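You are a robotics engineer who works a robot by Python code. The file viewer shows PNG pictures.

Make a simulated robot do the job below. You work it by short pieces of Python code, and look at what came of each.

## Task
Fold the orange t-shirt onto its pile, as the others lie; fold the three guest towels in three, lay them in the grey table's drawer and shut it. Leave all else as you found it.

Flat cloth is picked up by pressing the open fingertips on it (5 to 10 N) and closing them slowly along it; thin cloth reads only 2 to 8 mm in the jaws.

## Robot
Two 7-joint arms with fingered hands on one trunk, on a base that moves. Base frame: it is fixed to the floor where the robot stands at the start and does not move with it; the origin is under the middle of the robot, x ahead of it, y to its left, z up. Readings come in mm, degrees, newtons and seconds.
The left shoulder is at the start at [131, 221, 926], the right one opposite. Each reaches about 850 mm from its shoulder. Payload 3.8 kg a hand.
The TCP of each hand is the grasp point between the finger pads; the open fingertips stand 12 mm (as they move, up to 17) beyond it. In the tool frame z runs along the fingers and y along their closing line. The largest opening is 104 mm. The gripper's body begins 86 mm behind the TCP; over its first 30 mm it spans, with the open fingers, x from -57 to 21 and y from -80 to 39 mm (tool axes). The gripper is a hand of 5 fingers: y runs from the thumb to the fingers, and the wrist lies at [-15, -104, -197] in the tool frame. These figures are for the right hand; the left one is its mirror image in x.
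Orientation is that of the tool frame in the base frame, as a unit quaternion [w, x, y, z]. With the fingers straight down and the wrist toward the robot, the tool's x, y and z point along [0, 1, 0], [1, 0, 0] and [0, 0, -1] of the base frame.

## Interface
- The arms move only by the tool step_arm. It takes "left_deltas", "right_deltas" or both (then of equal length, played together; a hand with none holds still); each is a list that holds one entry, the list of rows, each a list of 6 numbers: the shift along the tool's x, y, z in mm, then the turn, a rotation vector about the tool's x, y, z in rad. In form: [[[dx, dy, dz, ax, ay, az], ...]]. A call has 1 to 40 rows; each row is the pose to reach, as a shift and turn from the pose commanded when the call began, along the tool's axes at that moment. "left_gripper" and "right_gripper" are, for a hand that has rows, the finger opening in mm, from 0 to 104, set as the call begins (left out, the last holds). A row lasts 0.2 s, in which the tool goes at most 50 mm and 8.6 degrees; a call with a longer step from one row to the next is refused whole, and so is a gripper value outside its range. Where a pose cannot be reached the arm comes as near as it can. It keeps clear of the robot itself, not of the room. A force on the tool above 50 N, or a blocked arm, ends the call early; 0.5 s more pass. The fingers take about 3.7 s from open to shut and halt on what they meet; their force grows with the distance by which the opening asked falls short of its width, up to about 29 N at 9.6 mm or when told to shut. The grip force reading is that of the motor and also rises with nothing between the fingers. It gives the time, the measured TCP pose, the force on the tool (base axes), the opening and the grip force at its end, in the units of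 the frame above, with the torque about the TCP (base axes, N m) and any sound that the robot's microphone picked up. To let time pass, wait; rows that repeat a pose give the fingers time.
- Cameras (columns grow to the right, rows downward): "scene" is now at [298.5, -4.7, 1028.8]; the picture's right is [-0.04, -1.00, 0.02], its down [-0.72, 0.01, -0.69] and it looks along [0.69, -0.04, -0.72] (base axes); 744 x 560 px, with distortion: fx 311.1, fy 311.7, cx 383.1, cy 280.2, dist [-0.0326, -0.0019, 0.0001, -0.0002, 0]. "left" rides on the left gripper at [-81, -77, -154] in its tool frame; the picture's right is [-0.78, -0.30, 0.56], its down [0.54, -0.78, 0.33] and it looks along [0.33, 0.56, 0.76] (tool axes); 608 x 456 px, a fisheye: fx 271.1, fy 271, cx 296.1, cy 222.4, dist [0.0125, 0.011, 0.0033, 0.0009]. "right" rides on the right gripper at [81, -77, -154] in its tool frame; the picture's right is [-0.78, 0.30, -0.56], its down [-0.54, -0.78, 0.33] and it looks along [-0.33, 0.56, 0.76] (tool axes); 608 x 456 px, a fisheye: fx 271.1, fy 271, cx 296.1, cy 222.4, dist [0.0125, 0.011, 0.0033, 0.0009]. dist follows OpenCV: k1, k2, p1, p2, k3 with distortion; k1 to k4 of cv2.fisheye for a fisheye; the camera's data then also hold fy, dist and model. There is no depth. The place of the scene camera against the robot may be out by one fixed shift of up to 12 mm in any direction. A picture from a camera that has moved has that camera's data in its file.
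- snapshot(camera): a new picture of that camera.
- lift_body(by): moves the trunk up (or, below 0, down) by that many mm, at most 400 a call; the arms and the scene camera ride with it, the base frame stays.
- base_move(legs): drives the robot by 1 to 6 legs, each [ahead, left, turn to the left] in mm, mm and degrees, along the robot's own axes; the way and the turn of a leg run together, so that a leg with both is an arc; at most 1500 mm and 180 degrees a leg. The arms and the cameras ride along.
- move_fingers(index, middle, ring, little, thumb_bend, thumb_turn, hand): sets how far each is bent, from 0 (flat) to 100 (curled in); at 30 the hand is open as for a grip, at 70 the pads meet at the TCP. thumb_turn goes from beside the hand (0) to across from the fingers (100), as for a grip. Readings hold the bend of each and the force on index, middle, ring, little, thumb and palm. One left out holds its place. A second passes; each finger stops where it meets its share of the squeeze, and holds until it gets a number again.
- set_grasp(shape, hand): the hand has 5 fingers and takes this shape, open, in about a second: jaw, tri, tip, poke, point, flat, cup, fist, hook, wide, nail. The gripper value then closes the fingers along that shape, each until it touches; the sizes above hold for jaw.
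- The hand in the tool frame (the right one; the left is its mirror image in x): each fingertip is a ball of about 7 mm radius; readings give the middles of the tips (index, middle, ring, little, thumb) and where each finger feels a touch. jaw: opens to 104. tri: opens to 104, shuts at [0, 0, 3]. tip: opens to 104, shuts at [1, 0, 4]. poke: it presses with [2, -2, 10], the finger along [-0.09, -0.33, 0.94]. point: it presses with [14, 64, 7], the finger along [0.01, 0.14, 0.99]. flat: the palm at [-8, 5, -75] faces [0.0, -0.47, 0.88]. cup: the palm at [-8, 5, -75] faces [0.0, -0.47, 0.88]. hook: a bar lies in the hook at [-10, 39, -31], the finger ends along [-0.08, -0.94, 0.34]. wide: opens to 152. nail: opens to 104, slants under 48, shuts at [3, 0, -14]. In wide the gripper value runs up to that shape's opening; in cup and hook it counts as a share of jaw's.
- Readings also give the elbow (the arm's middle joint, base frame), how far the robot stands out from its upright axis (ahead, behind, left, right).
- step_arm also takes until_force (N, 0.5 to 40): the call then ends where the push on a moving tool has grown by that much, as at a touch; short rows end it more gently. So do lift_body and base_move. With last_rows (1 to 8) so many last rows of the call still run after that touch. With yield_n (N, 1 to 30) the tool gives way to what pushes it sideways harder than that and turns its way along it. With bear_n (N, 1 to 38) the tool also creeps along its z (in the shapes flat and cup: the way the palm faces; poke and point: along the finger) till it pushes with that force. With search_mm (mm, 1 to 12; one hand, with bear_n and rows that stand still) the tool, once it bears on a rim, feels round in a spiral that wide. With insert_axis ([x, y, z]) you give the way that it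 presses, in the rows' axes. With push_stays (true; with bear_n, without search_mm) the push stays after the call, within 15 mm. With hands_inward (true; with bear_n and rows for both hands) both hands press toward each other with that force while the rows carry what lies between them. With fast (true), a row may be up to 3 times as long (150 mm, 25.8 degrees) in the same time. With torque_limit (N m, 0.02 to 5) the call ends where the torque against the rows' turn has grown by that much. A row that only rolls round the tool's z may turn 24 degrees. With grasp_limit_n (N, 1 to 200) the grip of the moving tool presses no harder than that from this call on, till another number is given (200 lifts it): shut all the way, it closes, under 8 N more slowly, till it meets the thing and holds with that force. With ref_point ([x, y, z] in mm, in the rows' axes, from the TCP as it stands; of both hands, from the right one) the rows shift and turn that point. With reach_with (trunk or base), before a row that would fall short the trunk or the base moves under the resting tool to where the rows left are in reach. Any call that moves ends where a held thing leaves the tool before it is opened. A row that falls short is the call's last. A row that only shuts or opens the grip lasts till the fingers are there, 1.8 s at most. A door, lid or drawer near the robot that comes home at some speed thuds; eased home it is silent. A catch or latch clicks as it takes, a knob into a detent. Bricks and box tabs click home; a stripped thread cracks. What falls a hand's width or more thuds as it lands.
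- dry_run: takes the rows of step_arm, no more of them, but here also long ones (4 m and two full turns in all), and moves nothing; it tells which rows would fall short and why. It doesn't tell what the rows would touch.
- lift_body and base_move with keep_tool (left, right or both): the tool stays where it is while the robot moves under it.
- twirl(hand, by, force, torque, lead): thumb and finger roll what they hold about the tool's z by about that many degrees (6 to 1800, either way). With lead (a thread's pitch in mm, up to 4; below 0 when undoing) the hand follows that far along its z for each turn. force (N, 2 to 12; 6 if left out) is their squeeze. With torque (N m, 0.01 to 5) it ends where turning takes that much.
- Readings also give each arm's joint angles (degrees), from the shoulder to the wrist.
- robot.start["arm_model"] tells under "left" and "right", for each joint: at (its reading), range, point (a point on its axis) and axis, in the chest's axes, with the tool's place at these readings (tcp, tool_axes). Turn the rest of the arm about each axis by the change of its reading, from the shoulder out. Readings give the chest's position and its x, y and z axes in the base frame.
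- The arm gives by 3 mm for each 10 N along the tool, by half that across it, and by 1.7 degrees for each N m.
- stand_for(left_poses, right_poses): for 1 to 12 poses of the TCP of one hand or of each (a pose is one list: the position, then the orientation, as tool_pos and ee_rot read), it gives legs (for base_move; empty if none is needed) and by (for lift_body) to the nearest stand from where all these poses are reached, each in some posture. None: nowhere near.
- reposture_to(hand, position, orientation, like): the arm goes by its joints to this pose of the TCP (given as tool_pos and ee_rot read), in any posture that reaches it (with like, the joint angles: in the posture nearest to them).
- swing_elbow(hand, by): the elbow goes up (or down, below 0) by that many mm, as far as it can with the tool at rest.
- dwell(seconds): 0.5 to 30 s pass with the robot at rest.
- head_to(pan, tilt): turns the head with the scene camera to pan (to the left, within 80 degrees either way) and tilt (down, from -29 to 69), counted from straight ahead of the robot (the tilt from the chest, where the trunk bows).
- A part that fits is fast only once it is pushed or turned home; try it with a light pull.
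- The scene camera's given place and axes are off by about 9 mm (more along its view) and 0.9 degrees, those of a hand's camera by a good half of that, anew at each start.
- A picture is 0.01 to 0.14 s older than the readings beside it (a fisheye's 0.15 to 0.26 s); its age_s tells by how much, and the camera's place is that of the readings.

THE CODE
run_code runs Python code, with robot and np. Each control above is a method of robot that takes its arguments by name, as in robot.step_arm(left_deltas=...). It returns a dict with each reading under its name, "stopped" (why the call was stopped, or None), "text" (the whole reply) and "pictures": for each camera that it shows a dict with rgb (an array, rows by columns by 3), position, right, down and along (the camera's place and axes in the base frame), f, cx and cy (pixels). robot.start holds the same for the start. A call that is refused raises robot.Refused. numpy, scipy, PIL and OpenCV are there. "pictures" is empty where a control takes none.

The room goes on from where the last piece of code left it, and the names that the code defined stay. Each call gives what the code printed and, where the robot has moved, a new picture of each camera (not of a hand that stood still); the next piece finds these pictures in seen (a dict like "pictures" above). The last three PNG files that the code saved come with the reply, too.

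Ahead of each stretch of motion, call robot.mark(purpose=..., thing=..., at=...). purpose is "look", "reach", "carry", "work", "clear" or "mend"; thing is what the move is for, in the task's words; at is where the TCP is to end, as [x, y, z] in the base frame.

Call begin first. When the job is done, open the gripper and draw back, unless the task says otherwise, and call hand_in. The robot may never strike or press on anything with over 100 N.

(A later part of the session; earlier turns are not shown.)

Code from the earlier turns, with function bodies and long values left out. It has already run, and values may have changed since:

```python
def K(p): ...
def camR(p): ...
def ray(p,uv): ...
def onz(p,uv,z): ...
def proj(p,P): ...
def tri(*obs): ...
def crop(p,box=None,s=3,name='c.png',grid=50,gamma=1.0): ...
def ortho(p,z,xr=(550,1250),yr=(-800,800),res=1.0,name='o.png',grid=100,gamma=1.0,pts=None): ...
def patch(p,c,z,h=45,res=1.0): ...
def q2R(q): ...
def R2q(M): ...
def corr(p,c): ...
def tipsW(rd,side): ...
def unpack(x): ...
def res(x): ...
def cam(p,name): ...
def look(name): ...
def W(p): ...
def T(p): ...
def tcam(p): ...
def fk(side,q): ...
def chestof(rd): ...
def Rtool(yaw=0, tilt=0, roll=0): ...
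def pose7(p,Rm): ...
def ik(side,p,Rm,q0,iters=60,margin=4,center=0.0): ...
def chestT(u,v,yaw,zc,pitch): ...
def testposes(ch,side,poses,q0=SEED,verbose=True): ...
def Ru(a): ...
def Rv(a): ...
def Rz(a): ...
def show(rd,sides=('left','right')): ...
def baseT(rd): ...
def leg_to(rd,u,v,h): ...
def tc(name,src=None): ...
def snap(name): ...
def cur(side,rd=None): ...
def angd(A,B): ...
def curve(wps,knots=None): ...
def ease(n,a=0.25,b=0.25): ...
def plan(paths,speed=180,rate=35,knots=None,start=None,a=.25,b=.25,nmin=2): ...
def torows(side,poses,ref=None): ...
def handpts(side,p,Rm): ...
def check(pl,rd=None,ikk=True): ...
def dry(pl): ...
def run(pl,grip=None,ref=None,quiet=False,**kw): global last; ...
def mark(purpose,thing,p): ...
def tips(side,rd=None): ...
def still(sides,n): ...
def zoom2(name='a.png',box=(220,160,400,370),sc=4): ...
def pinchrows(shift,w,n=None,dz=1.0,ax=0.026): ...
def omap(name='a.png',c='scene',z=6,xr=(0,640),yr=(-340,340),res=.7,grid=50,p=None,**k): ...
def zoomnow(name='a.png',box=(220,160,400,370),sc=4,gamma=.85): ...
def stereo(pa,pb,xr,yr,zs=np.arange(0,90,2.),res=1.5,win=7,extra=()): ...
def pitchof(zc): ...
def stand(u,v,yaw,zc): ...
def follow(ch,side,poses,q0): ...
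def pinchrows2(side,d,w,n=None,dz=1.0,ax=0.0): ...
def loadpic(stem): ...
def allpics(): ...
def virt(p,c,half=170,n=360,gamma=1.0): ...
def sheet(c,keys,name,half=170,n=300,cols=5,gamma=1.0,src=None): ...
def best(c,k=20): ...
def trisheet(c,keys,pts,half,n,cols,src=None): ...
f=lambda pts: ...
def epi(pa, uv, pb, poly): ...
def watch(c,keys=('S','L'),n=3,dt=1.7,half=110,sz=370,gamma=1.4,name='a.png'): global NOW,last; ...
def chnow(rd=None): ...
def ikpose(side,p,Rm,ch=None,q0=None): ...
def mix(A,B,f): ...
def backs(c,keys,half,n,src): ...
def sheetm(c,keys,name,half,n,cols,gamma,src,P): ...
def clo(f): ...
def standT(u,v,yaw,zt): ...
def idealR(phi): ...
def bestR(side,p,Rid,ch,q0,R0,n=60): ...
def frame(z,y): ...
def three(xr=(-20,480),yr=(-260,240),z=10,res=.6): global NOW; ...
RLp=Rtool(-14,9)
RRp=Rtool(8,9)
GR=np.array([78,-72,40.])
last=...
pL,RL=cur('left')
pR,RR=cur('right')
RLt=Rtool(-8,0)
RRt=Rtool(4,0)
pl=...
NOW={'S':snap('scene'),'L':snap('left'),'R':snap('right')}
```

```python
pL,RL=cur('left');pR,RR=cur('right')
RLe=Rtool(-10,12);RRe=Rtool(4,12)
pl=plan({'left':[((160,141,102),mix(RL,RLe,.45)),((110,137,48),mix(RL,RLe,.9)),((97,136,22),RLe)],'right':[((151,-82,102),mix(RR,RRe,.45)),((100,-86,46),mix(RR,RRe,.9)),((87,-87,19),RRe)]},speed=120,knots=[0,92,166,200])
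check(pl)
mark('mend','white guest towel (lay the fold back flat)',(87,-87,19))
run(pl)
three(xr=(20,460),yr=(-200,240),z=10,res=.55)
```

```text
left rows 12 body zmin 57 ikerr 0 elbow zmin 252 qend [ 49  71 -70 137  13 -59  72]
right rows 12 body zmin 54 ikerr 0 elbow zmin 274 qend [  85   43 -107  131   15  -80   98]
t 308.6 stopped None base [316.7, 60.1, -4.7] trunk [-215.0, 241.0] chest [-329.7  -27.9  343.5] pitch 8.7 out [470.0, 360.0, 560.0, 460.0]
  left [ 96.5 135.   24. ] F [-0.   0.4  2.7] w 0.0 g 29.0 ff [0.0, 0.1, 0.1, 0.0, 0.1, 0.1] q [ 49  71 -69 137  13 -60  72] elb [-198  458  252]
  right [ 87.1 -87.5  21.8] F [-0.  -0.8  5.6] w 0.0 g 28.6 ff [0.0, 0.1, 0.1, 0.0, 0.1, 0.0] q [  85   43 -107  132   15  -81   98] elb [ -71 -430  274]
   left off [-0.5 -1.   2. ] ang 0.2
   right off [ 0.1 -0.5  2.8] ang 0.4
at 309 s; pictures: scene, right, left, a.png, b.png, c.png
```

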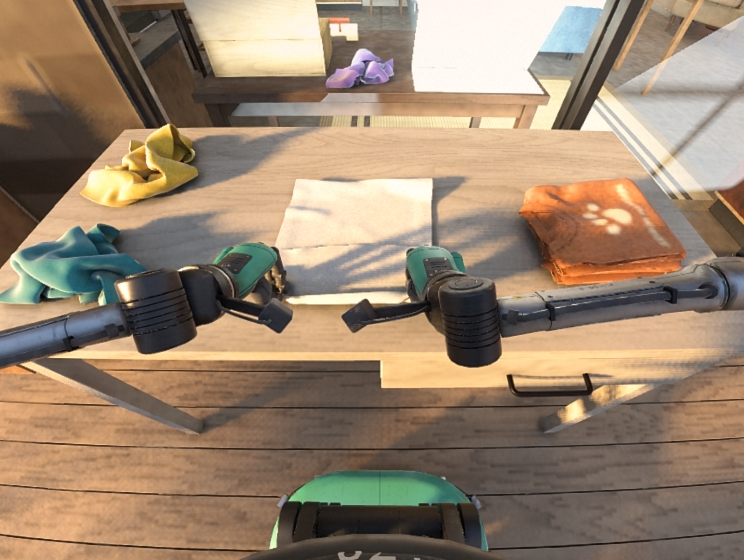

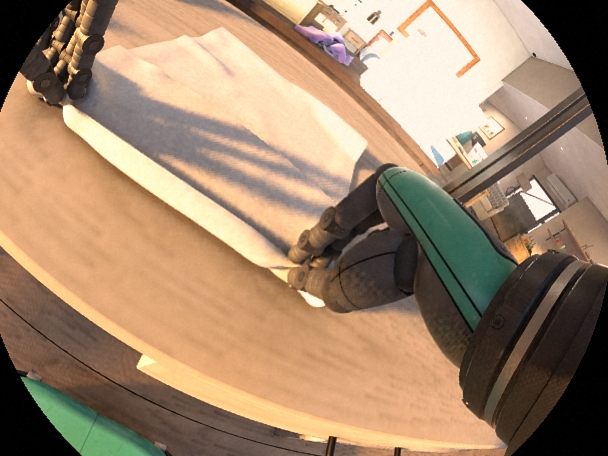

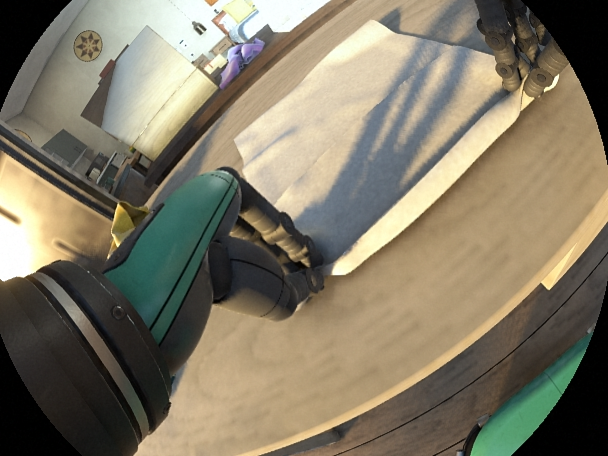

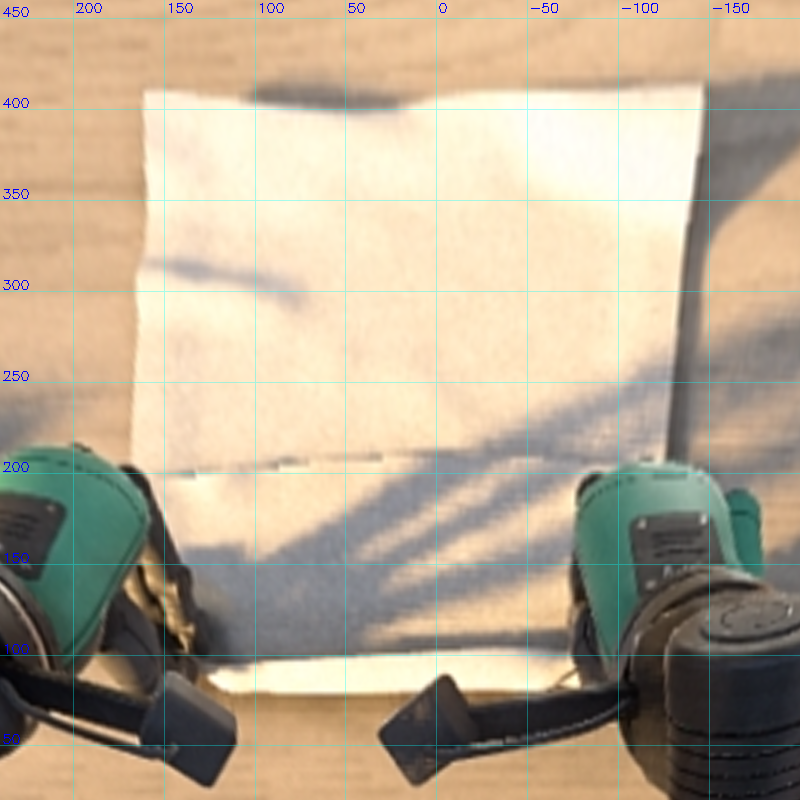

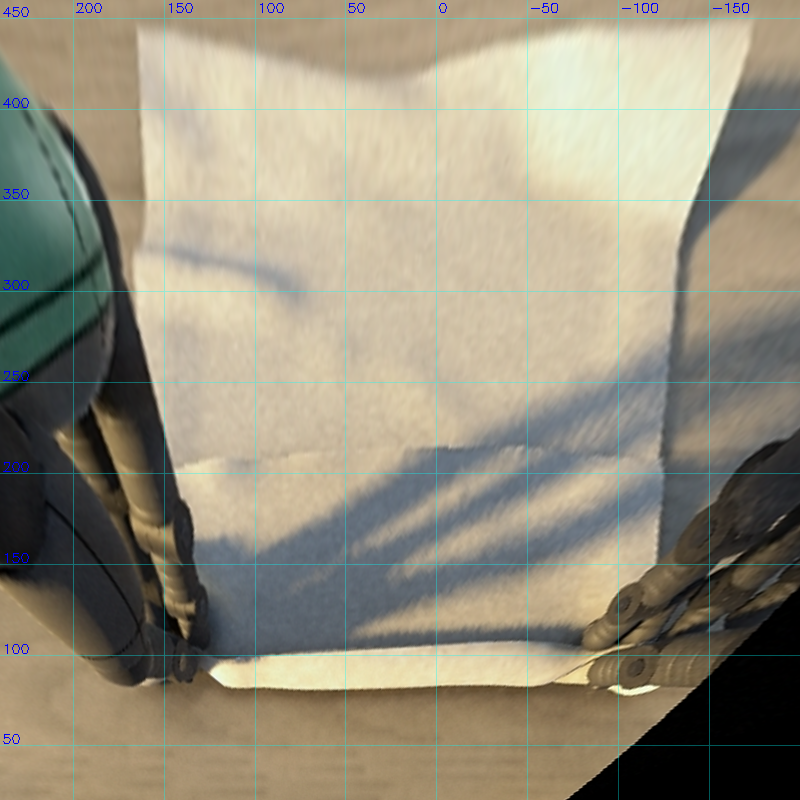

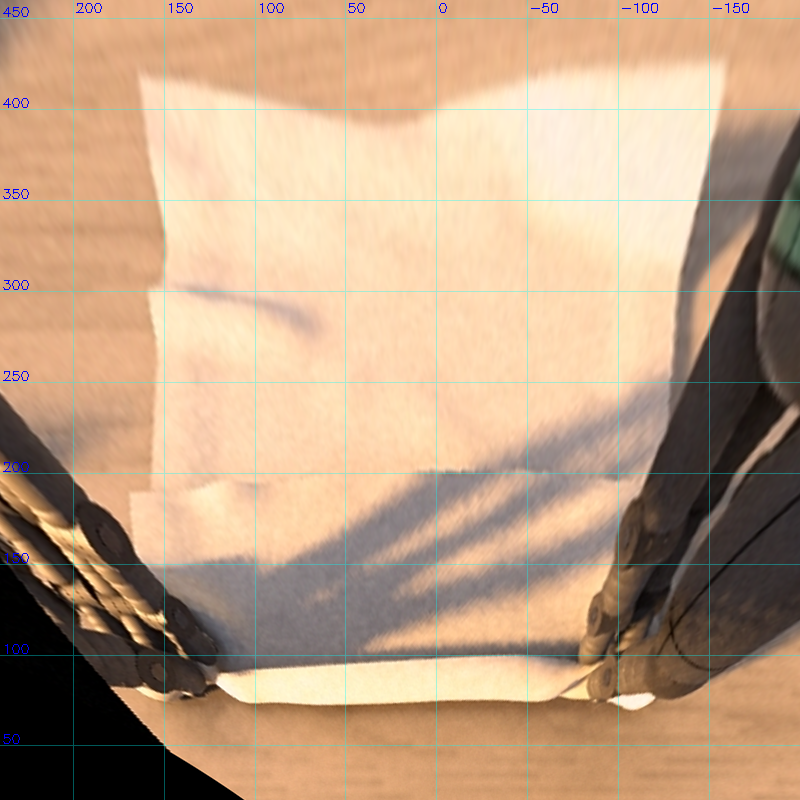

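```python
pL,RL=cur('left');pR,RR=cur('right')
RLf=Rtool(-6,0);RRf=Rtool(2,0)
pl=plan({'left':[(pL+[-8,0,7],RL),(pL+[-6,0,50],RL),((240,134,88),mix(RL,RLf,.5)),((380,132,66),RLf)],'right':[(pR+[-8,0,7],RR),(pR+[-6,0,50],RR),((235,-100,88),mix(RR,RRf,.5)),((380,-112,66),RRf)]},speed=190,knots=[0,1.1,1.7,2.7,3.7],a=.05,b=.2)
check(pl)
mark('reach','white guest towel (far corners)',(388,-112,20))
run(pl,grip={'left':42,'right':42})
three(xr=(20,460),yr=(-200,240),z=10,res=.55)
```

```text
left rows 22 body zmin 59 ikerr 0 elbow zmin 243 qend [ 79  25 -65  58  50 -60  26]
right rows 22 body zmin 56 ikerr 0 elbow zmin 273 qend [ 92  14 -92  50  63 -54  43]
t 313.4 stopped None base [316.7, 60.1, -4.7] trunk [-215.0, 241.0] chest [-328.7  -27.8  343.5] pitch 8.8 out [790.0, 360.0, 400.0, 360.0]
  left [380.1 132.4  62.9] F [-0.1  0.2 -0.1] w 40.3 g 0.1 ff [0.0, 0.0, 0.0, 0.0, 0.0, 0.0] q [ 78  25 -64  58  51 -60  26] elb [-24 291 254]
  right [ 379.5 -110.7   61.9] F [-0.2 -0.1 -0.1] w 42.2 g 0.2 ff [0.0, 0.1, 0.0, 0.0, 0.0, 0.0] q [ 92  14 -92  50  63 -54  42] elb [  -4 -295  301]
   left off [ 0.1  0.4 -3.1] ang 0.4
   right off [-0.5  1.3 -4.1] ang 0.7
at 313 s; pictures: scene, right, left, a.png, b.png, c.png
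```

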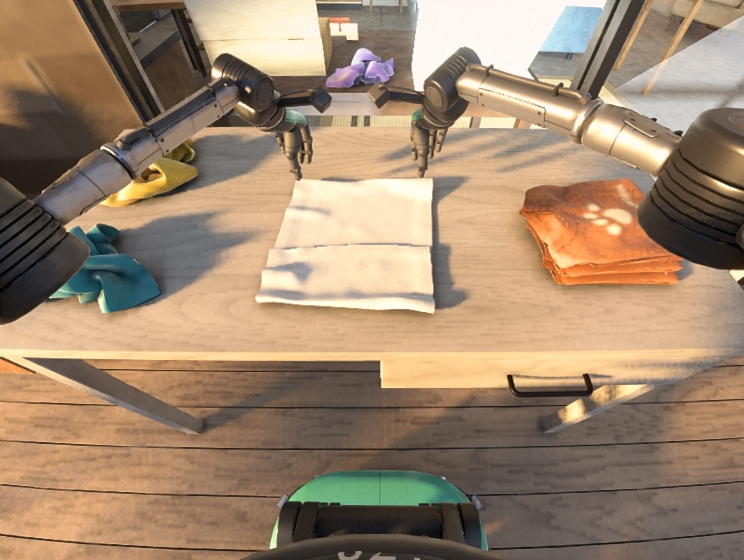

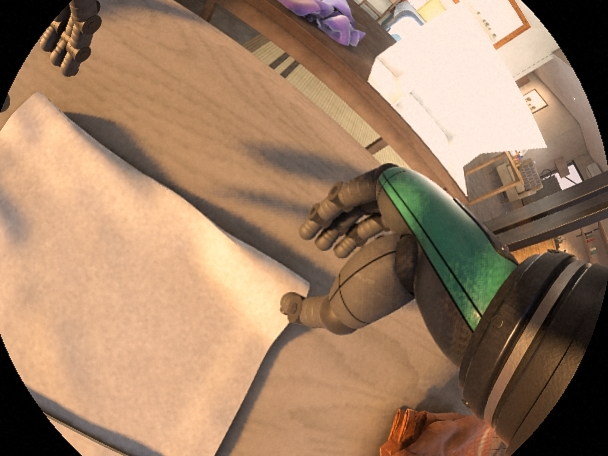

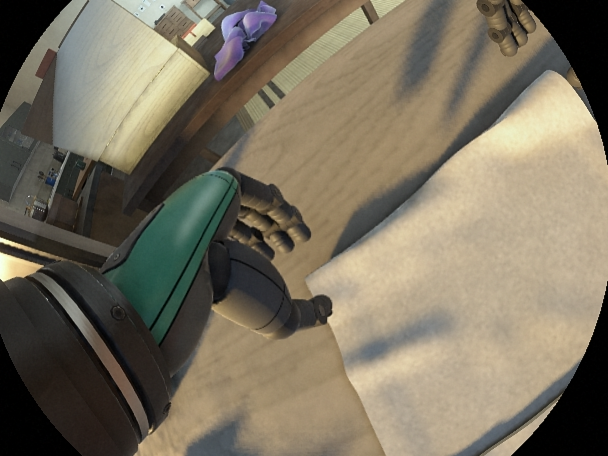

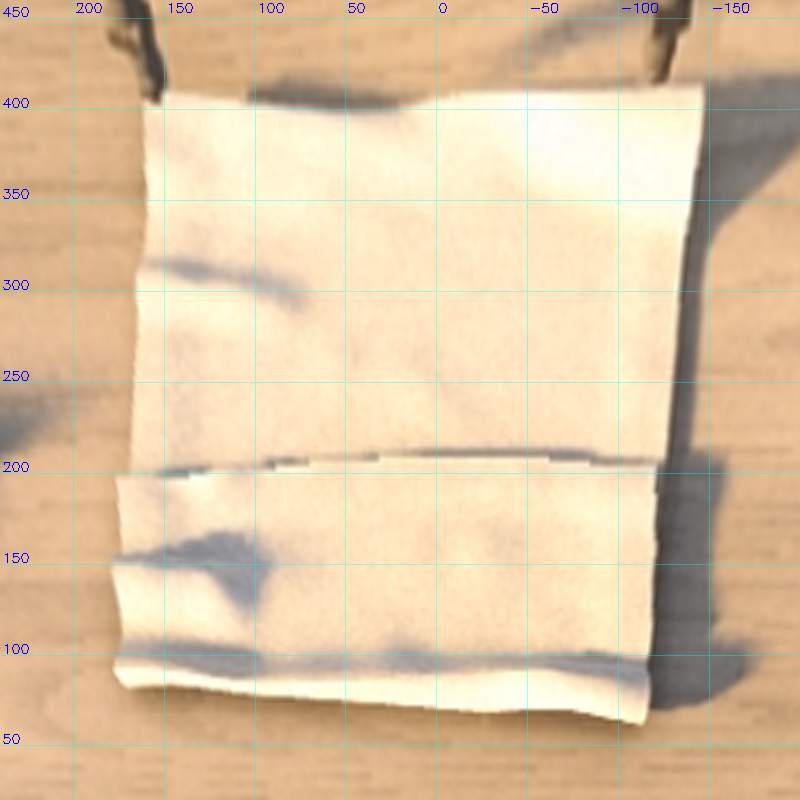

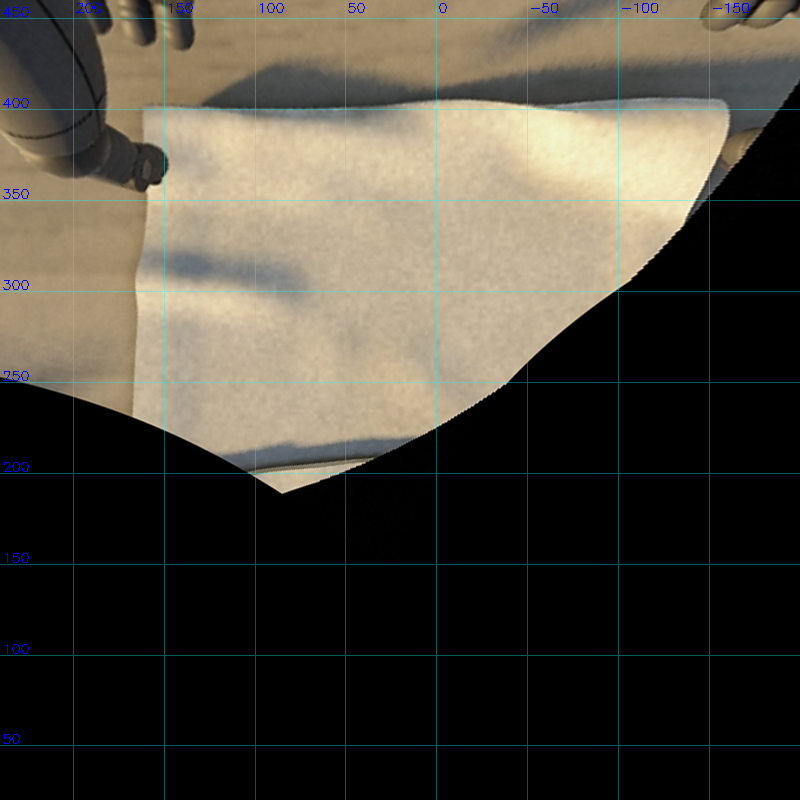

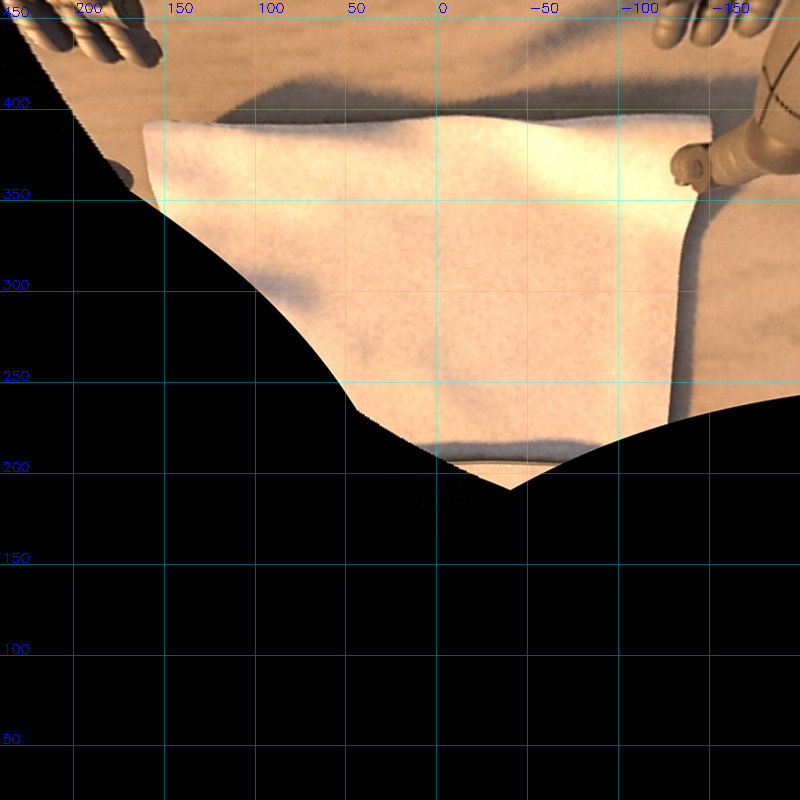

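```python
pL,RL=cur('left');pR,RR=cur('right')
RLf=Rtool(-2,-4);RRf=Rtool(0,-4)
run(plan({'left':[((393,134,21),RLf)],'right':[((393,-115,20),RRf)]},speed=100),grip={'left':32,'right':32},quiet=True)
last=robot.step_arm(**still(['left','right'],5),bear_n=6);show(last,['left','right'])
print(tips('left'),tips('right'))
zoomnow('a.png')
```

```text
t 316.1 stopped None base [316.7, 60.1, -4.7] trunk [-215.0, 241.0] chest [-330.   -28.1  343.6] pitch 8.7 out [800.0, 360.0, 360.0, 360.0]
  left [392.2 133.3  17.9] F [1.  0.1 5.5] w 32.3 g 0.0 ff [0.0, 0.1, 0.0, 0.1, 0.0, 0.0] q [ 78  17 -64  41  50 -56  24] elb [-13 247 250]
  right [ 393.3 -115.2   10.4] F [ 0.  -0.2  4.8] w 31.0 g 0.0 ff [1.5, 0.1, 0.0, 0.0, 0.0, 0.0] q [ 86   1 -88  24  67 -49  31] elb [  -6 -228  277]
[[414.3 126.8  12.6]
 [415.5 143.8  12.5]
 [415.9 161.   16. ]
 [420.9 173.7  29.2]
 [368.9 135.2  15.6]] [[ 416.1 -109.2    4.7]
 [ 416.8 -125.9    5.4]
 [ 416.9 -141.6    8.3]
 [ 418.2 -157.1   20.4]
 [ 369.6 -115.8    8.7]]
at 316 s; pictures: scene, right, left, a.png
```

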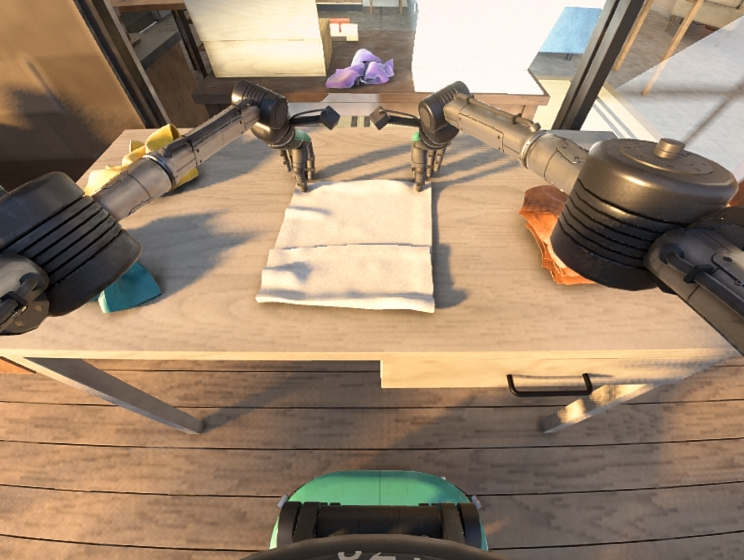

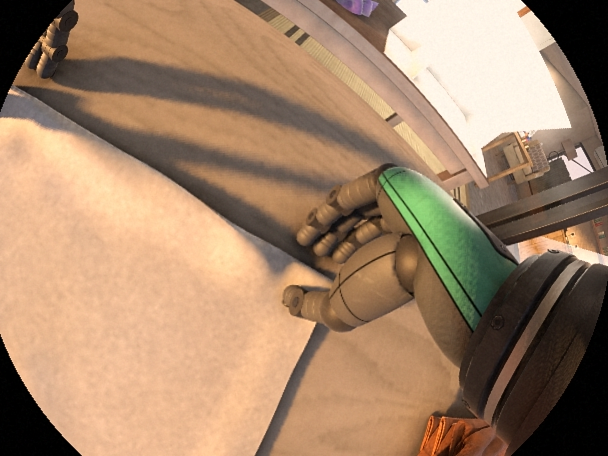

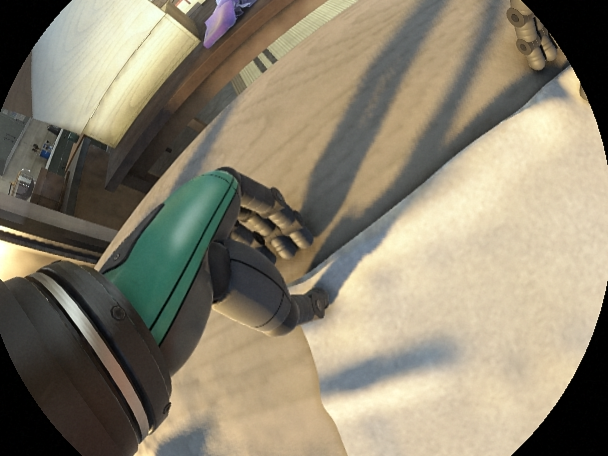

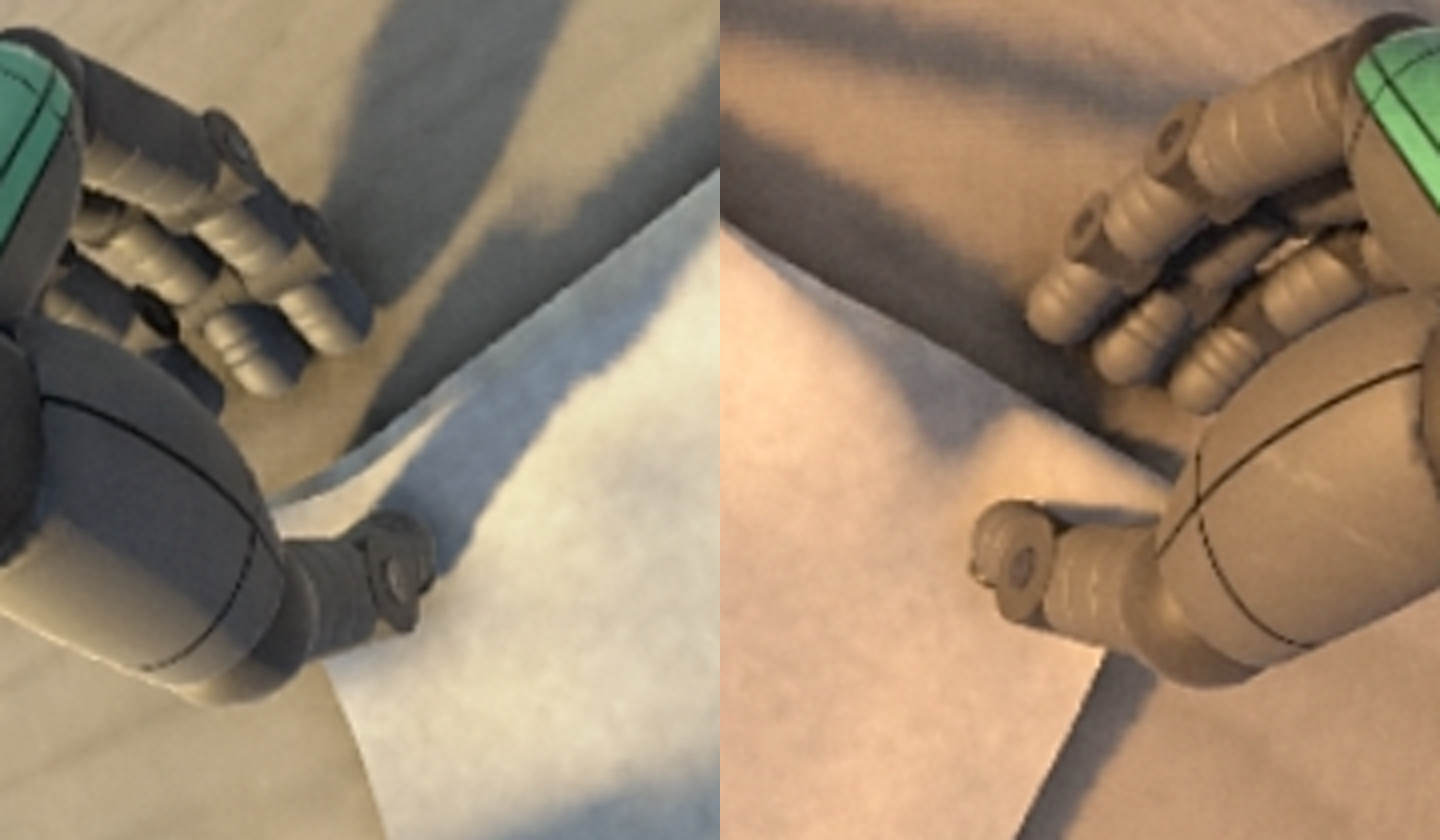

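```python
pL,RL=cur('left');pR,RR=cur('right')
last=robot.step_arm(left_deltas=[pinchrows2('left',[-8,0,0],32,dz=0)],right_deltas=[pinchrows2('right',[-8,0,0],32,dz=0)],left_gripper=0,right_gripper=0,bear_n=6);show(last,['left','right'])
zoomnow('a.png')
```

```text
t 318.2 stopped None base [316.6, 60.1, -4.7] trunk [-215.0, 241.0] chest [-330.2  -28.1  343.5] pitch 8.7 out [780.0, 360.0, 370.0, 360.0]
  left [384.3 131.9  18.8] F [-0.3 -1.3  5.9] w 0.0 g 28.9 ff [0.0, 0.0, 0.1, 0.0, 0.0, 0.0] q [ 77  19 -65  46  50 -57  26] elb [-16 259 245]
  right [ 384.9 -113.9   11.5] F [0.1 1.6 4.4] w 0.0 g 28.9 ff [0.1, 0.1, 0.0, 0.0, 0.0, 0.0] q [ 87   6 -90  34  65 -51  36] elb [  -5 -252  276]
at 318 s; pictures: scene, right, left, a.png
```

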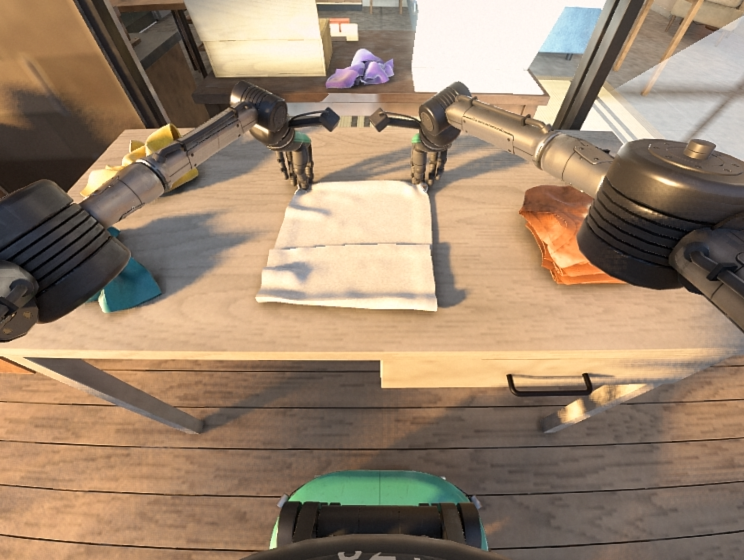

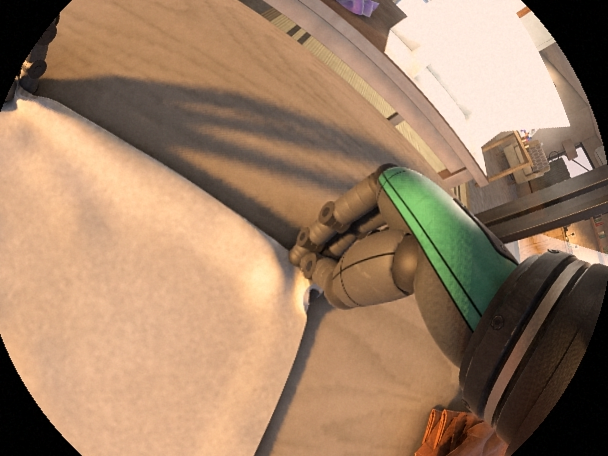

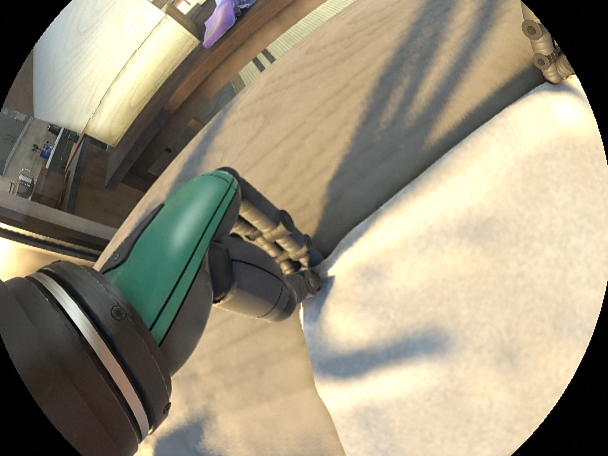

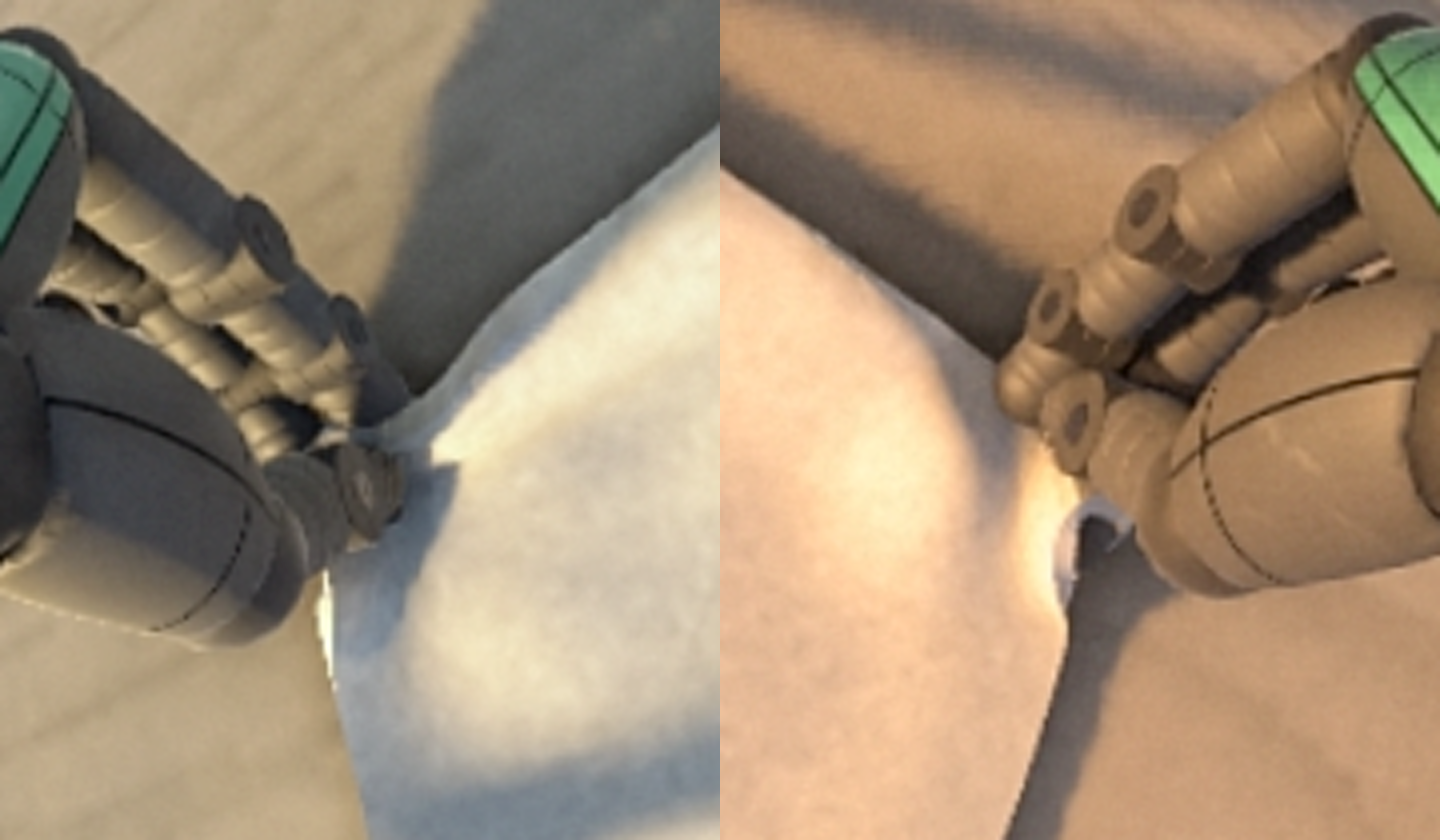

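```python
pL,RL=cur('left');pR,RR=cur('right')
RLm=Rtool(-12,22);RRm=Rtool(4,22)
pl=plan({'left':[((345,134,82),mix(RL,RLm,.2)),((268,139,125),mix(RL,RLm,.6)),((192,143,85),RLm)],'right':[((338,-110,82),mix(RR,RRm,.2)),((248,-103,128),mix(RR,RRm,.6)),((160,-97,85),RRm)]},speed=130,knots=[0,1,2.2,3.4])
check(pl)
mark('work','white guest towel (second fold)',(106,-93,30))
run(pl)
NOW={'S':snap('scene'),'L':snap('left'),'R':snap('right')}
sheet((180,25,60),['S','L','R'],'a.png',half=200,n=600,cols=3,gamma=1.2,src=NOW)
```

```text
left rows 16 body zmin 70 ikerr 0 elbow zmin 245 qend [ 53  67 -62 126  18 -51  64]
right rows 16 body zmin 63 ikerr 0 elbow zmin 279 qend [  89   45 -101  127   13  -76   93]
t 322.1 stopped None base [316.7, 60.1, -4.7] trunk [-215.0, 241.0] chest [-329.1  -27.9  343.6] pitch 8.7 out [560.0, 360.0, 550.0, 470.0]
  left [192.5 143.8  82.2] F [-0.3  0.2 -0.5] w 0.0 g 29.2 ff [0.0, 0.0, 0.1, 0.0, 0.0, 0.1] q [ 53  66 -61 126  19 -52  63] elb [-176  449  247]
  right [160.4 -98.1  82.7] F [-0.5  0.1  0.1] w 0.0 g 14.1 ff [0.0, 0.0, 0.1, 0.1, 0.1, 0.1] q [  88   46 -100  127   13  -76   92] elb [ -75 -440  291]
   left off [ 0.5  0.8 -2.8] ang 0.9
   right off [ 0.4 -1.1 -2.3] ang 0.6
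at 322 s; pictures: scene, right, left, a.png
```

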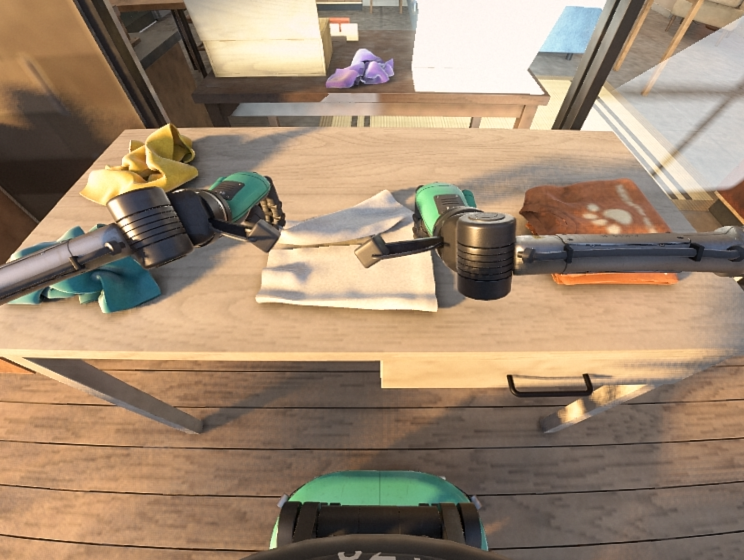

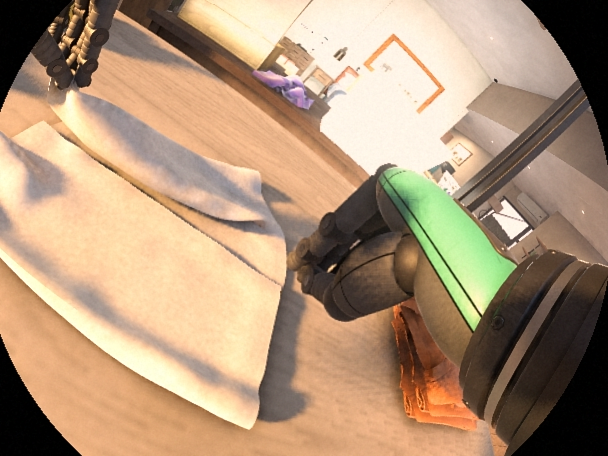

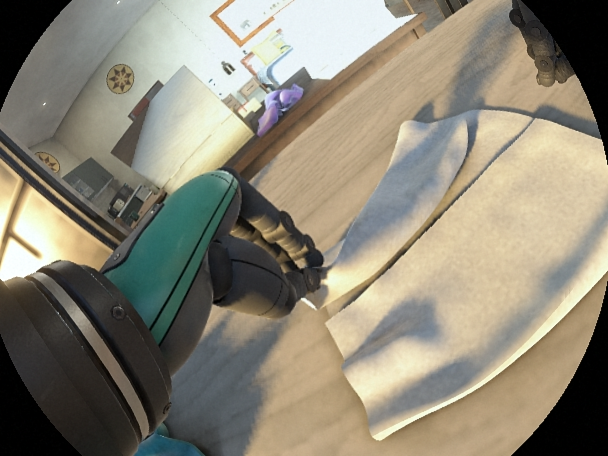

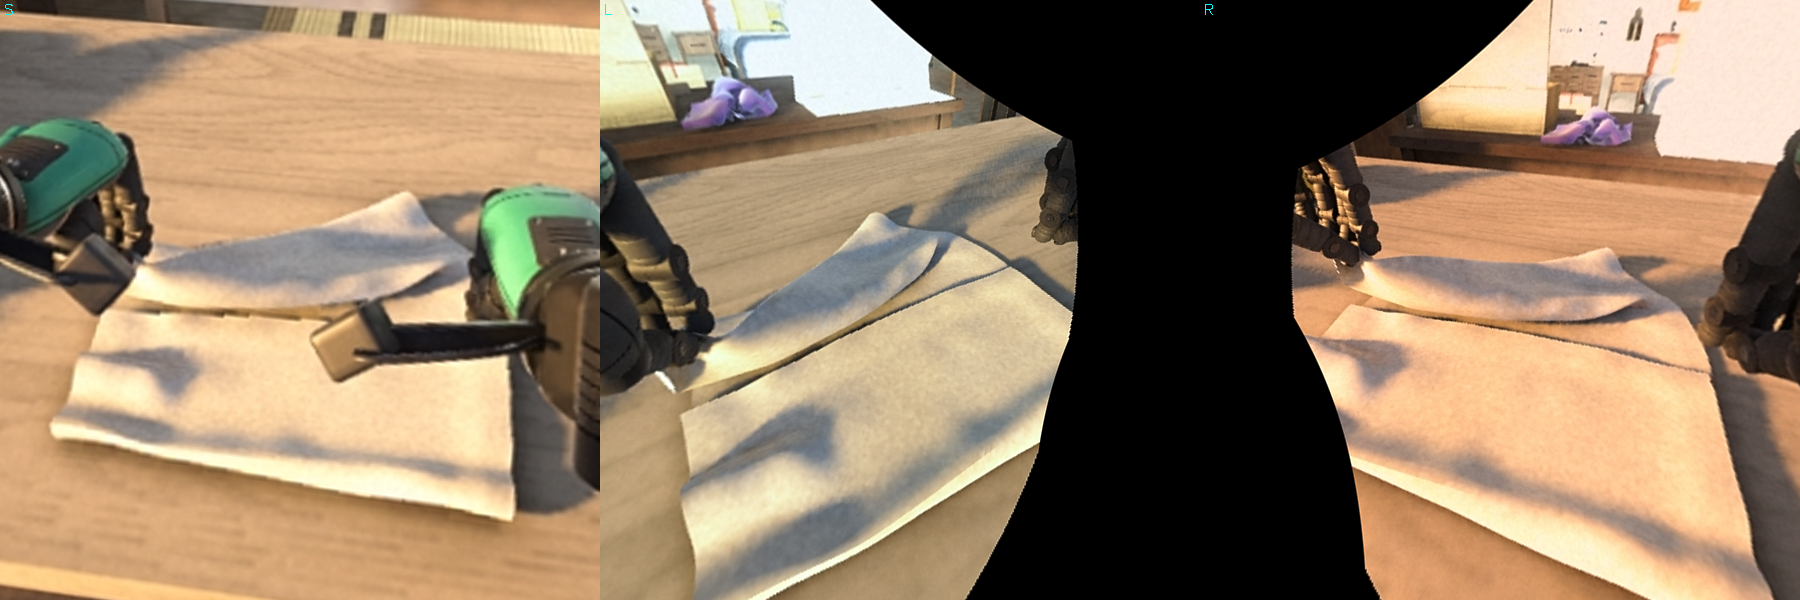

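```python
print(trisheet((180,25,60),['S','L','R'],[(407,192),(877,213),(1607,248)],200,600,3,src=NOW))
sheet((310,-60,30),['S','L','R'],'a.png',half=100,n=600,cols=3,gamma=1.3,src=NOW)
sheet((210,130,70),['S','L','R'],'b.png',half=90,n=600,cols=3,gamma=1.1,src=NOW)
print(last['right_fingertips'],last['left_fingertips'])
```

```text
(array([358.8, -43.6,  18.2]), [2.7, 2.1, 3.6])
[[7.6, -4.5, 1.1], [-11.3, 3.0, 4.2], [-28.0, 3.3, 0.8], [-42.5, 5.1, -12.3], [-1.4, 0.6, -3.2]] [[-7.0, 4.1, 4.7], [11.8, 0.8, 4.2], [26.8, -1.4, -0.8], [42.4, 1.9, -11.6], [1.3, -8.3, 2.1]]
at 322 s; pictures: a.png, b.png
```

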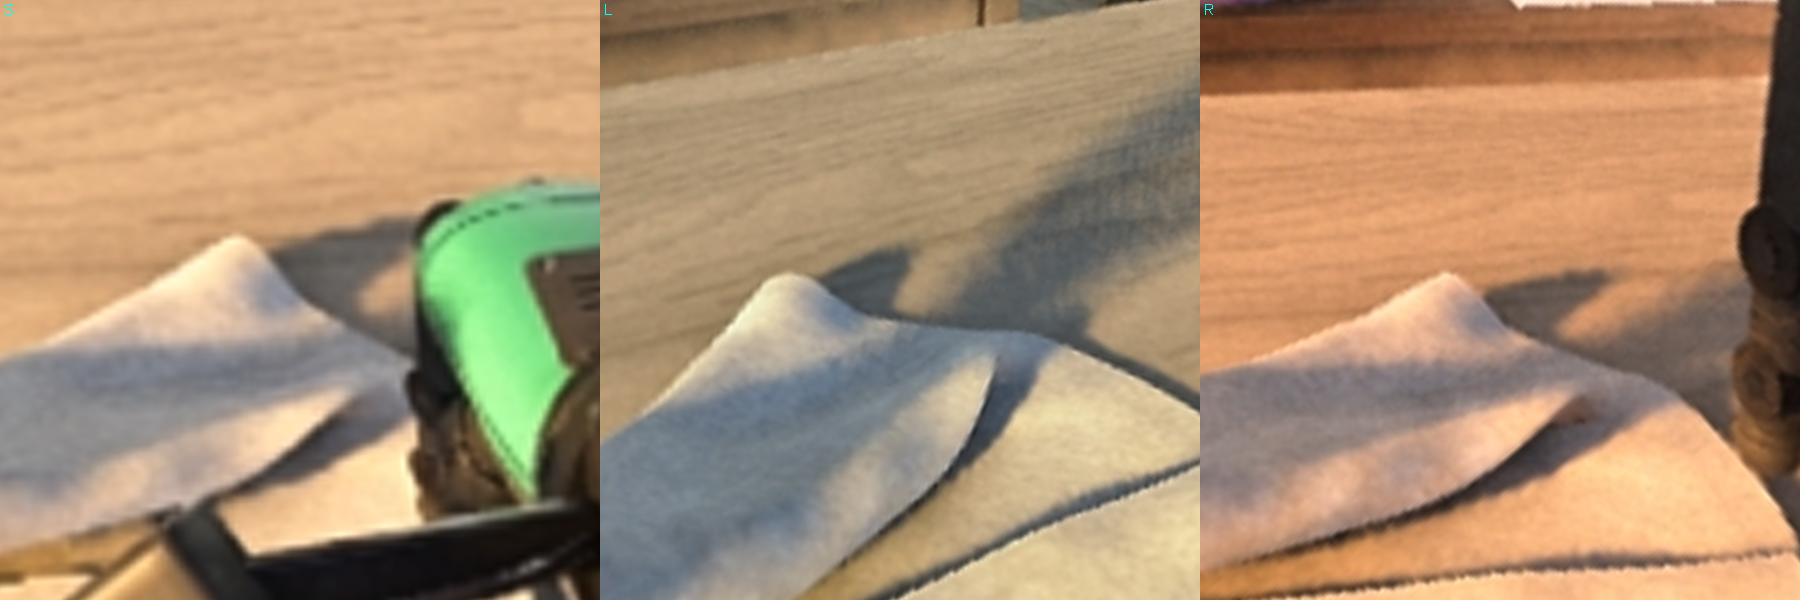

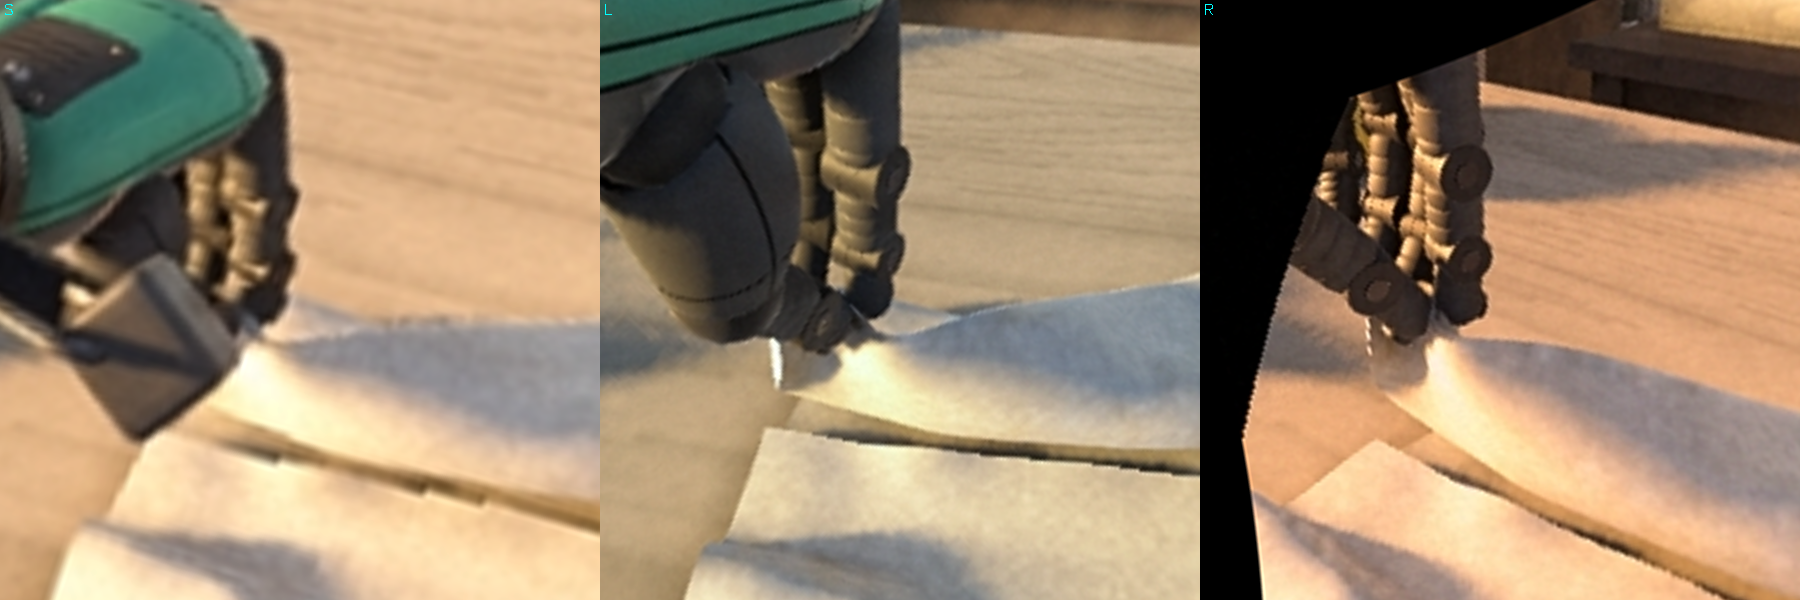

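```python
pR,RR=cur('right')
Rr=Rtool(42,0)
pl=plan({'right':[((240,-80,105),mix(RR,Rr,.55)),((318,-46,72),Rr)]},speed=160,rate=40)
check(pl)
mark('mend','white guest towel (pinch the right corner again)',(322,-42,18))
run(pl,grip={'right':34})
NOW2=NOW
NOW={'S':snap('scene'),'L':snap('left'),'R':snap('right')}
omap('a.png',p=NOW['R'],z=12,xr=(200,400),yr=(-150,60),res=.25)
sheet((320,-50,15),['S','L','R'],'b.png',half=80,n=600,cols=3,gamma=1.2,src=NOW)
```

```text
right rows 8 body zmin 111 ikerr 0 elbow zmin 298 qend [ 96  20 -97  63  91 -44   0]
t 324.3 stopped None base [316.7, 60.1, -4.7] trunk [-215.0, 241.0] chest [-329.2  -28.2  343.5] pitch 8.7 out [730.0, 360.0, 550.0, 360.0]
  right [318.  -46.3  72.6] F [-0.1 -0.2 -0.2] w 34.4 g 0.0 ff [0.0, 0.1, 0.0, 0.1, 0.0, 0.0] q [ 94  20 -95  63  89 -45   1] elb [ -10 -325  313]
   right off [ 0.  -0.3  0.6] ang 0.3
at 324 s; pictures: scene, right, a.png, b.png
```

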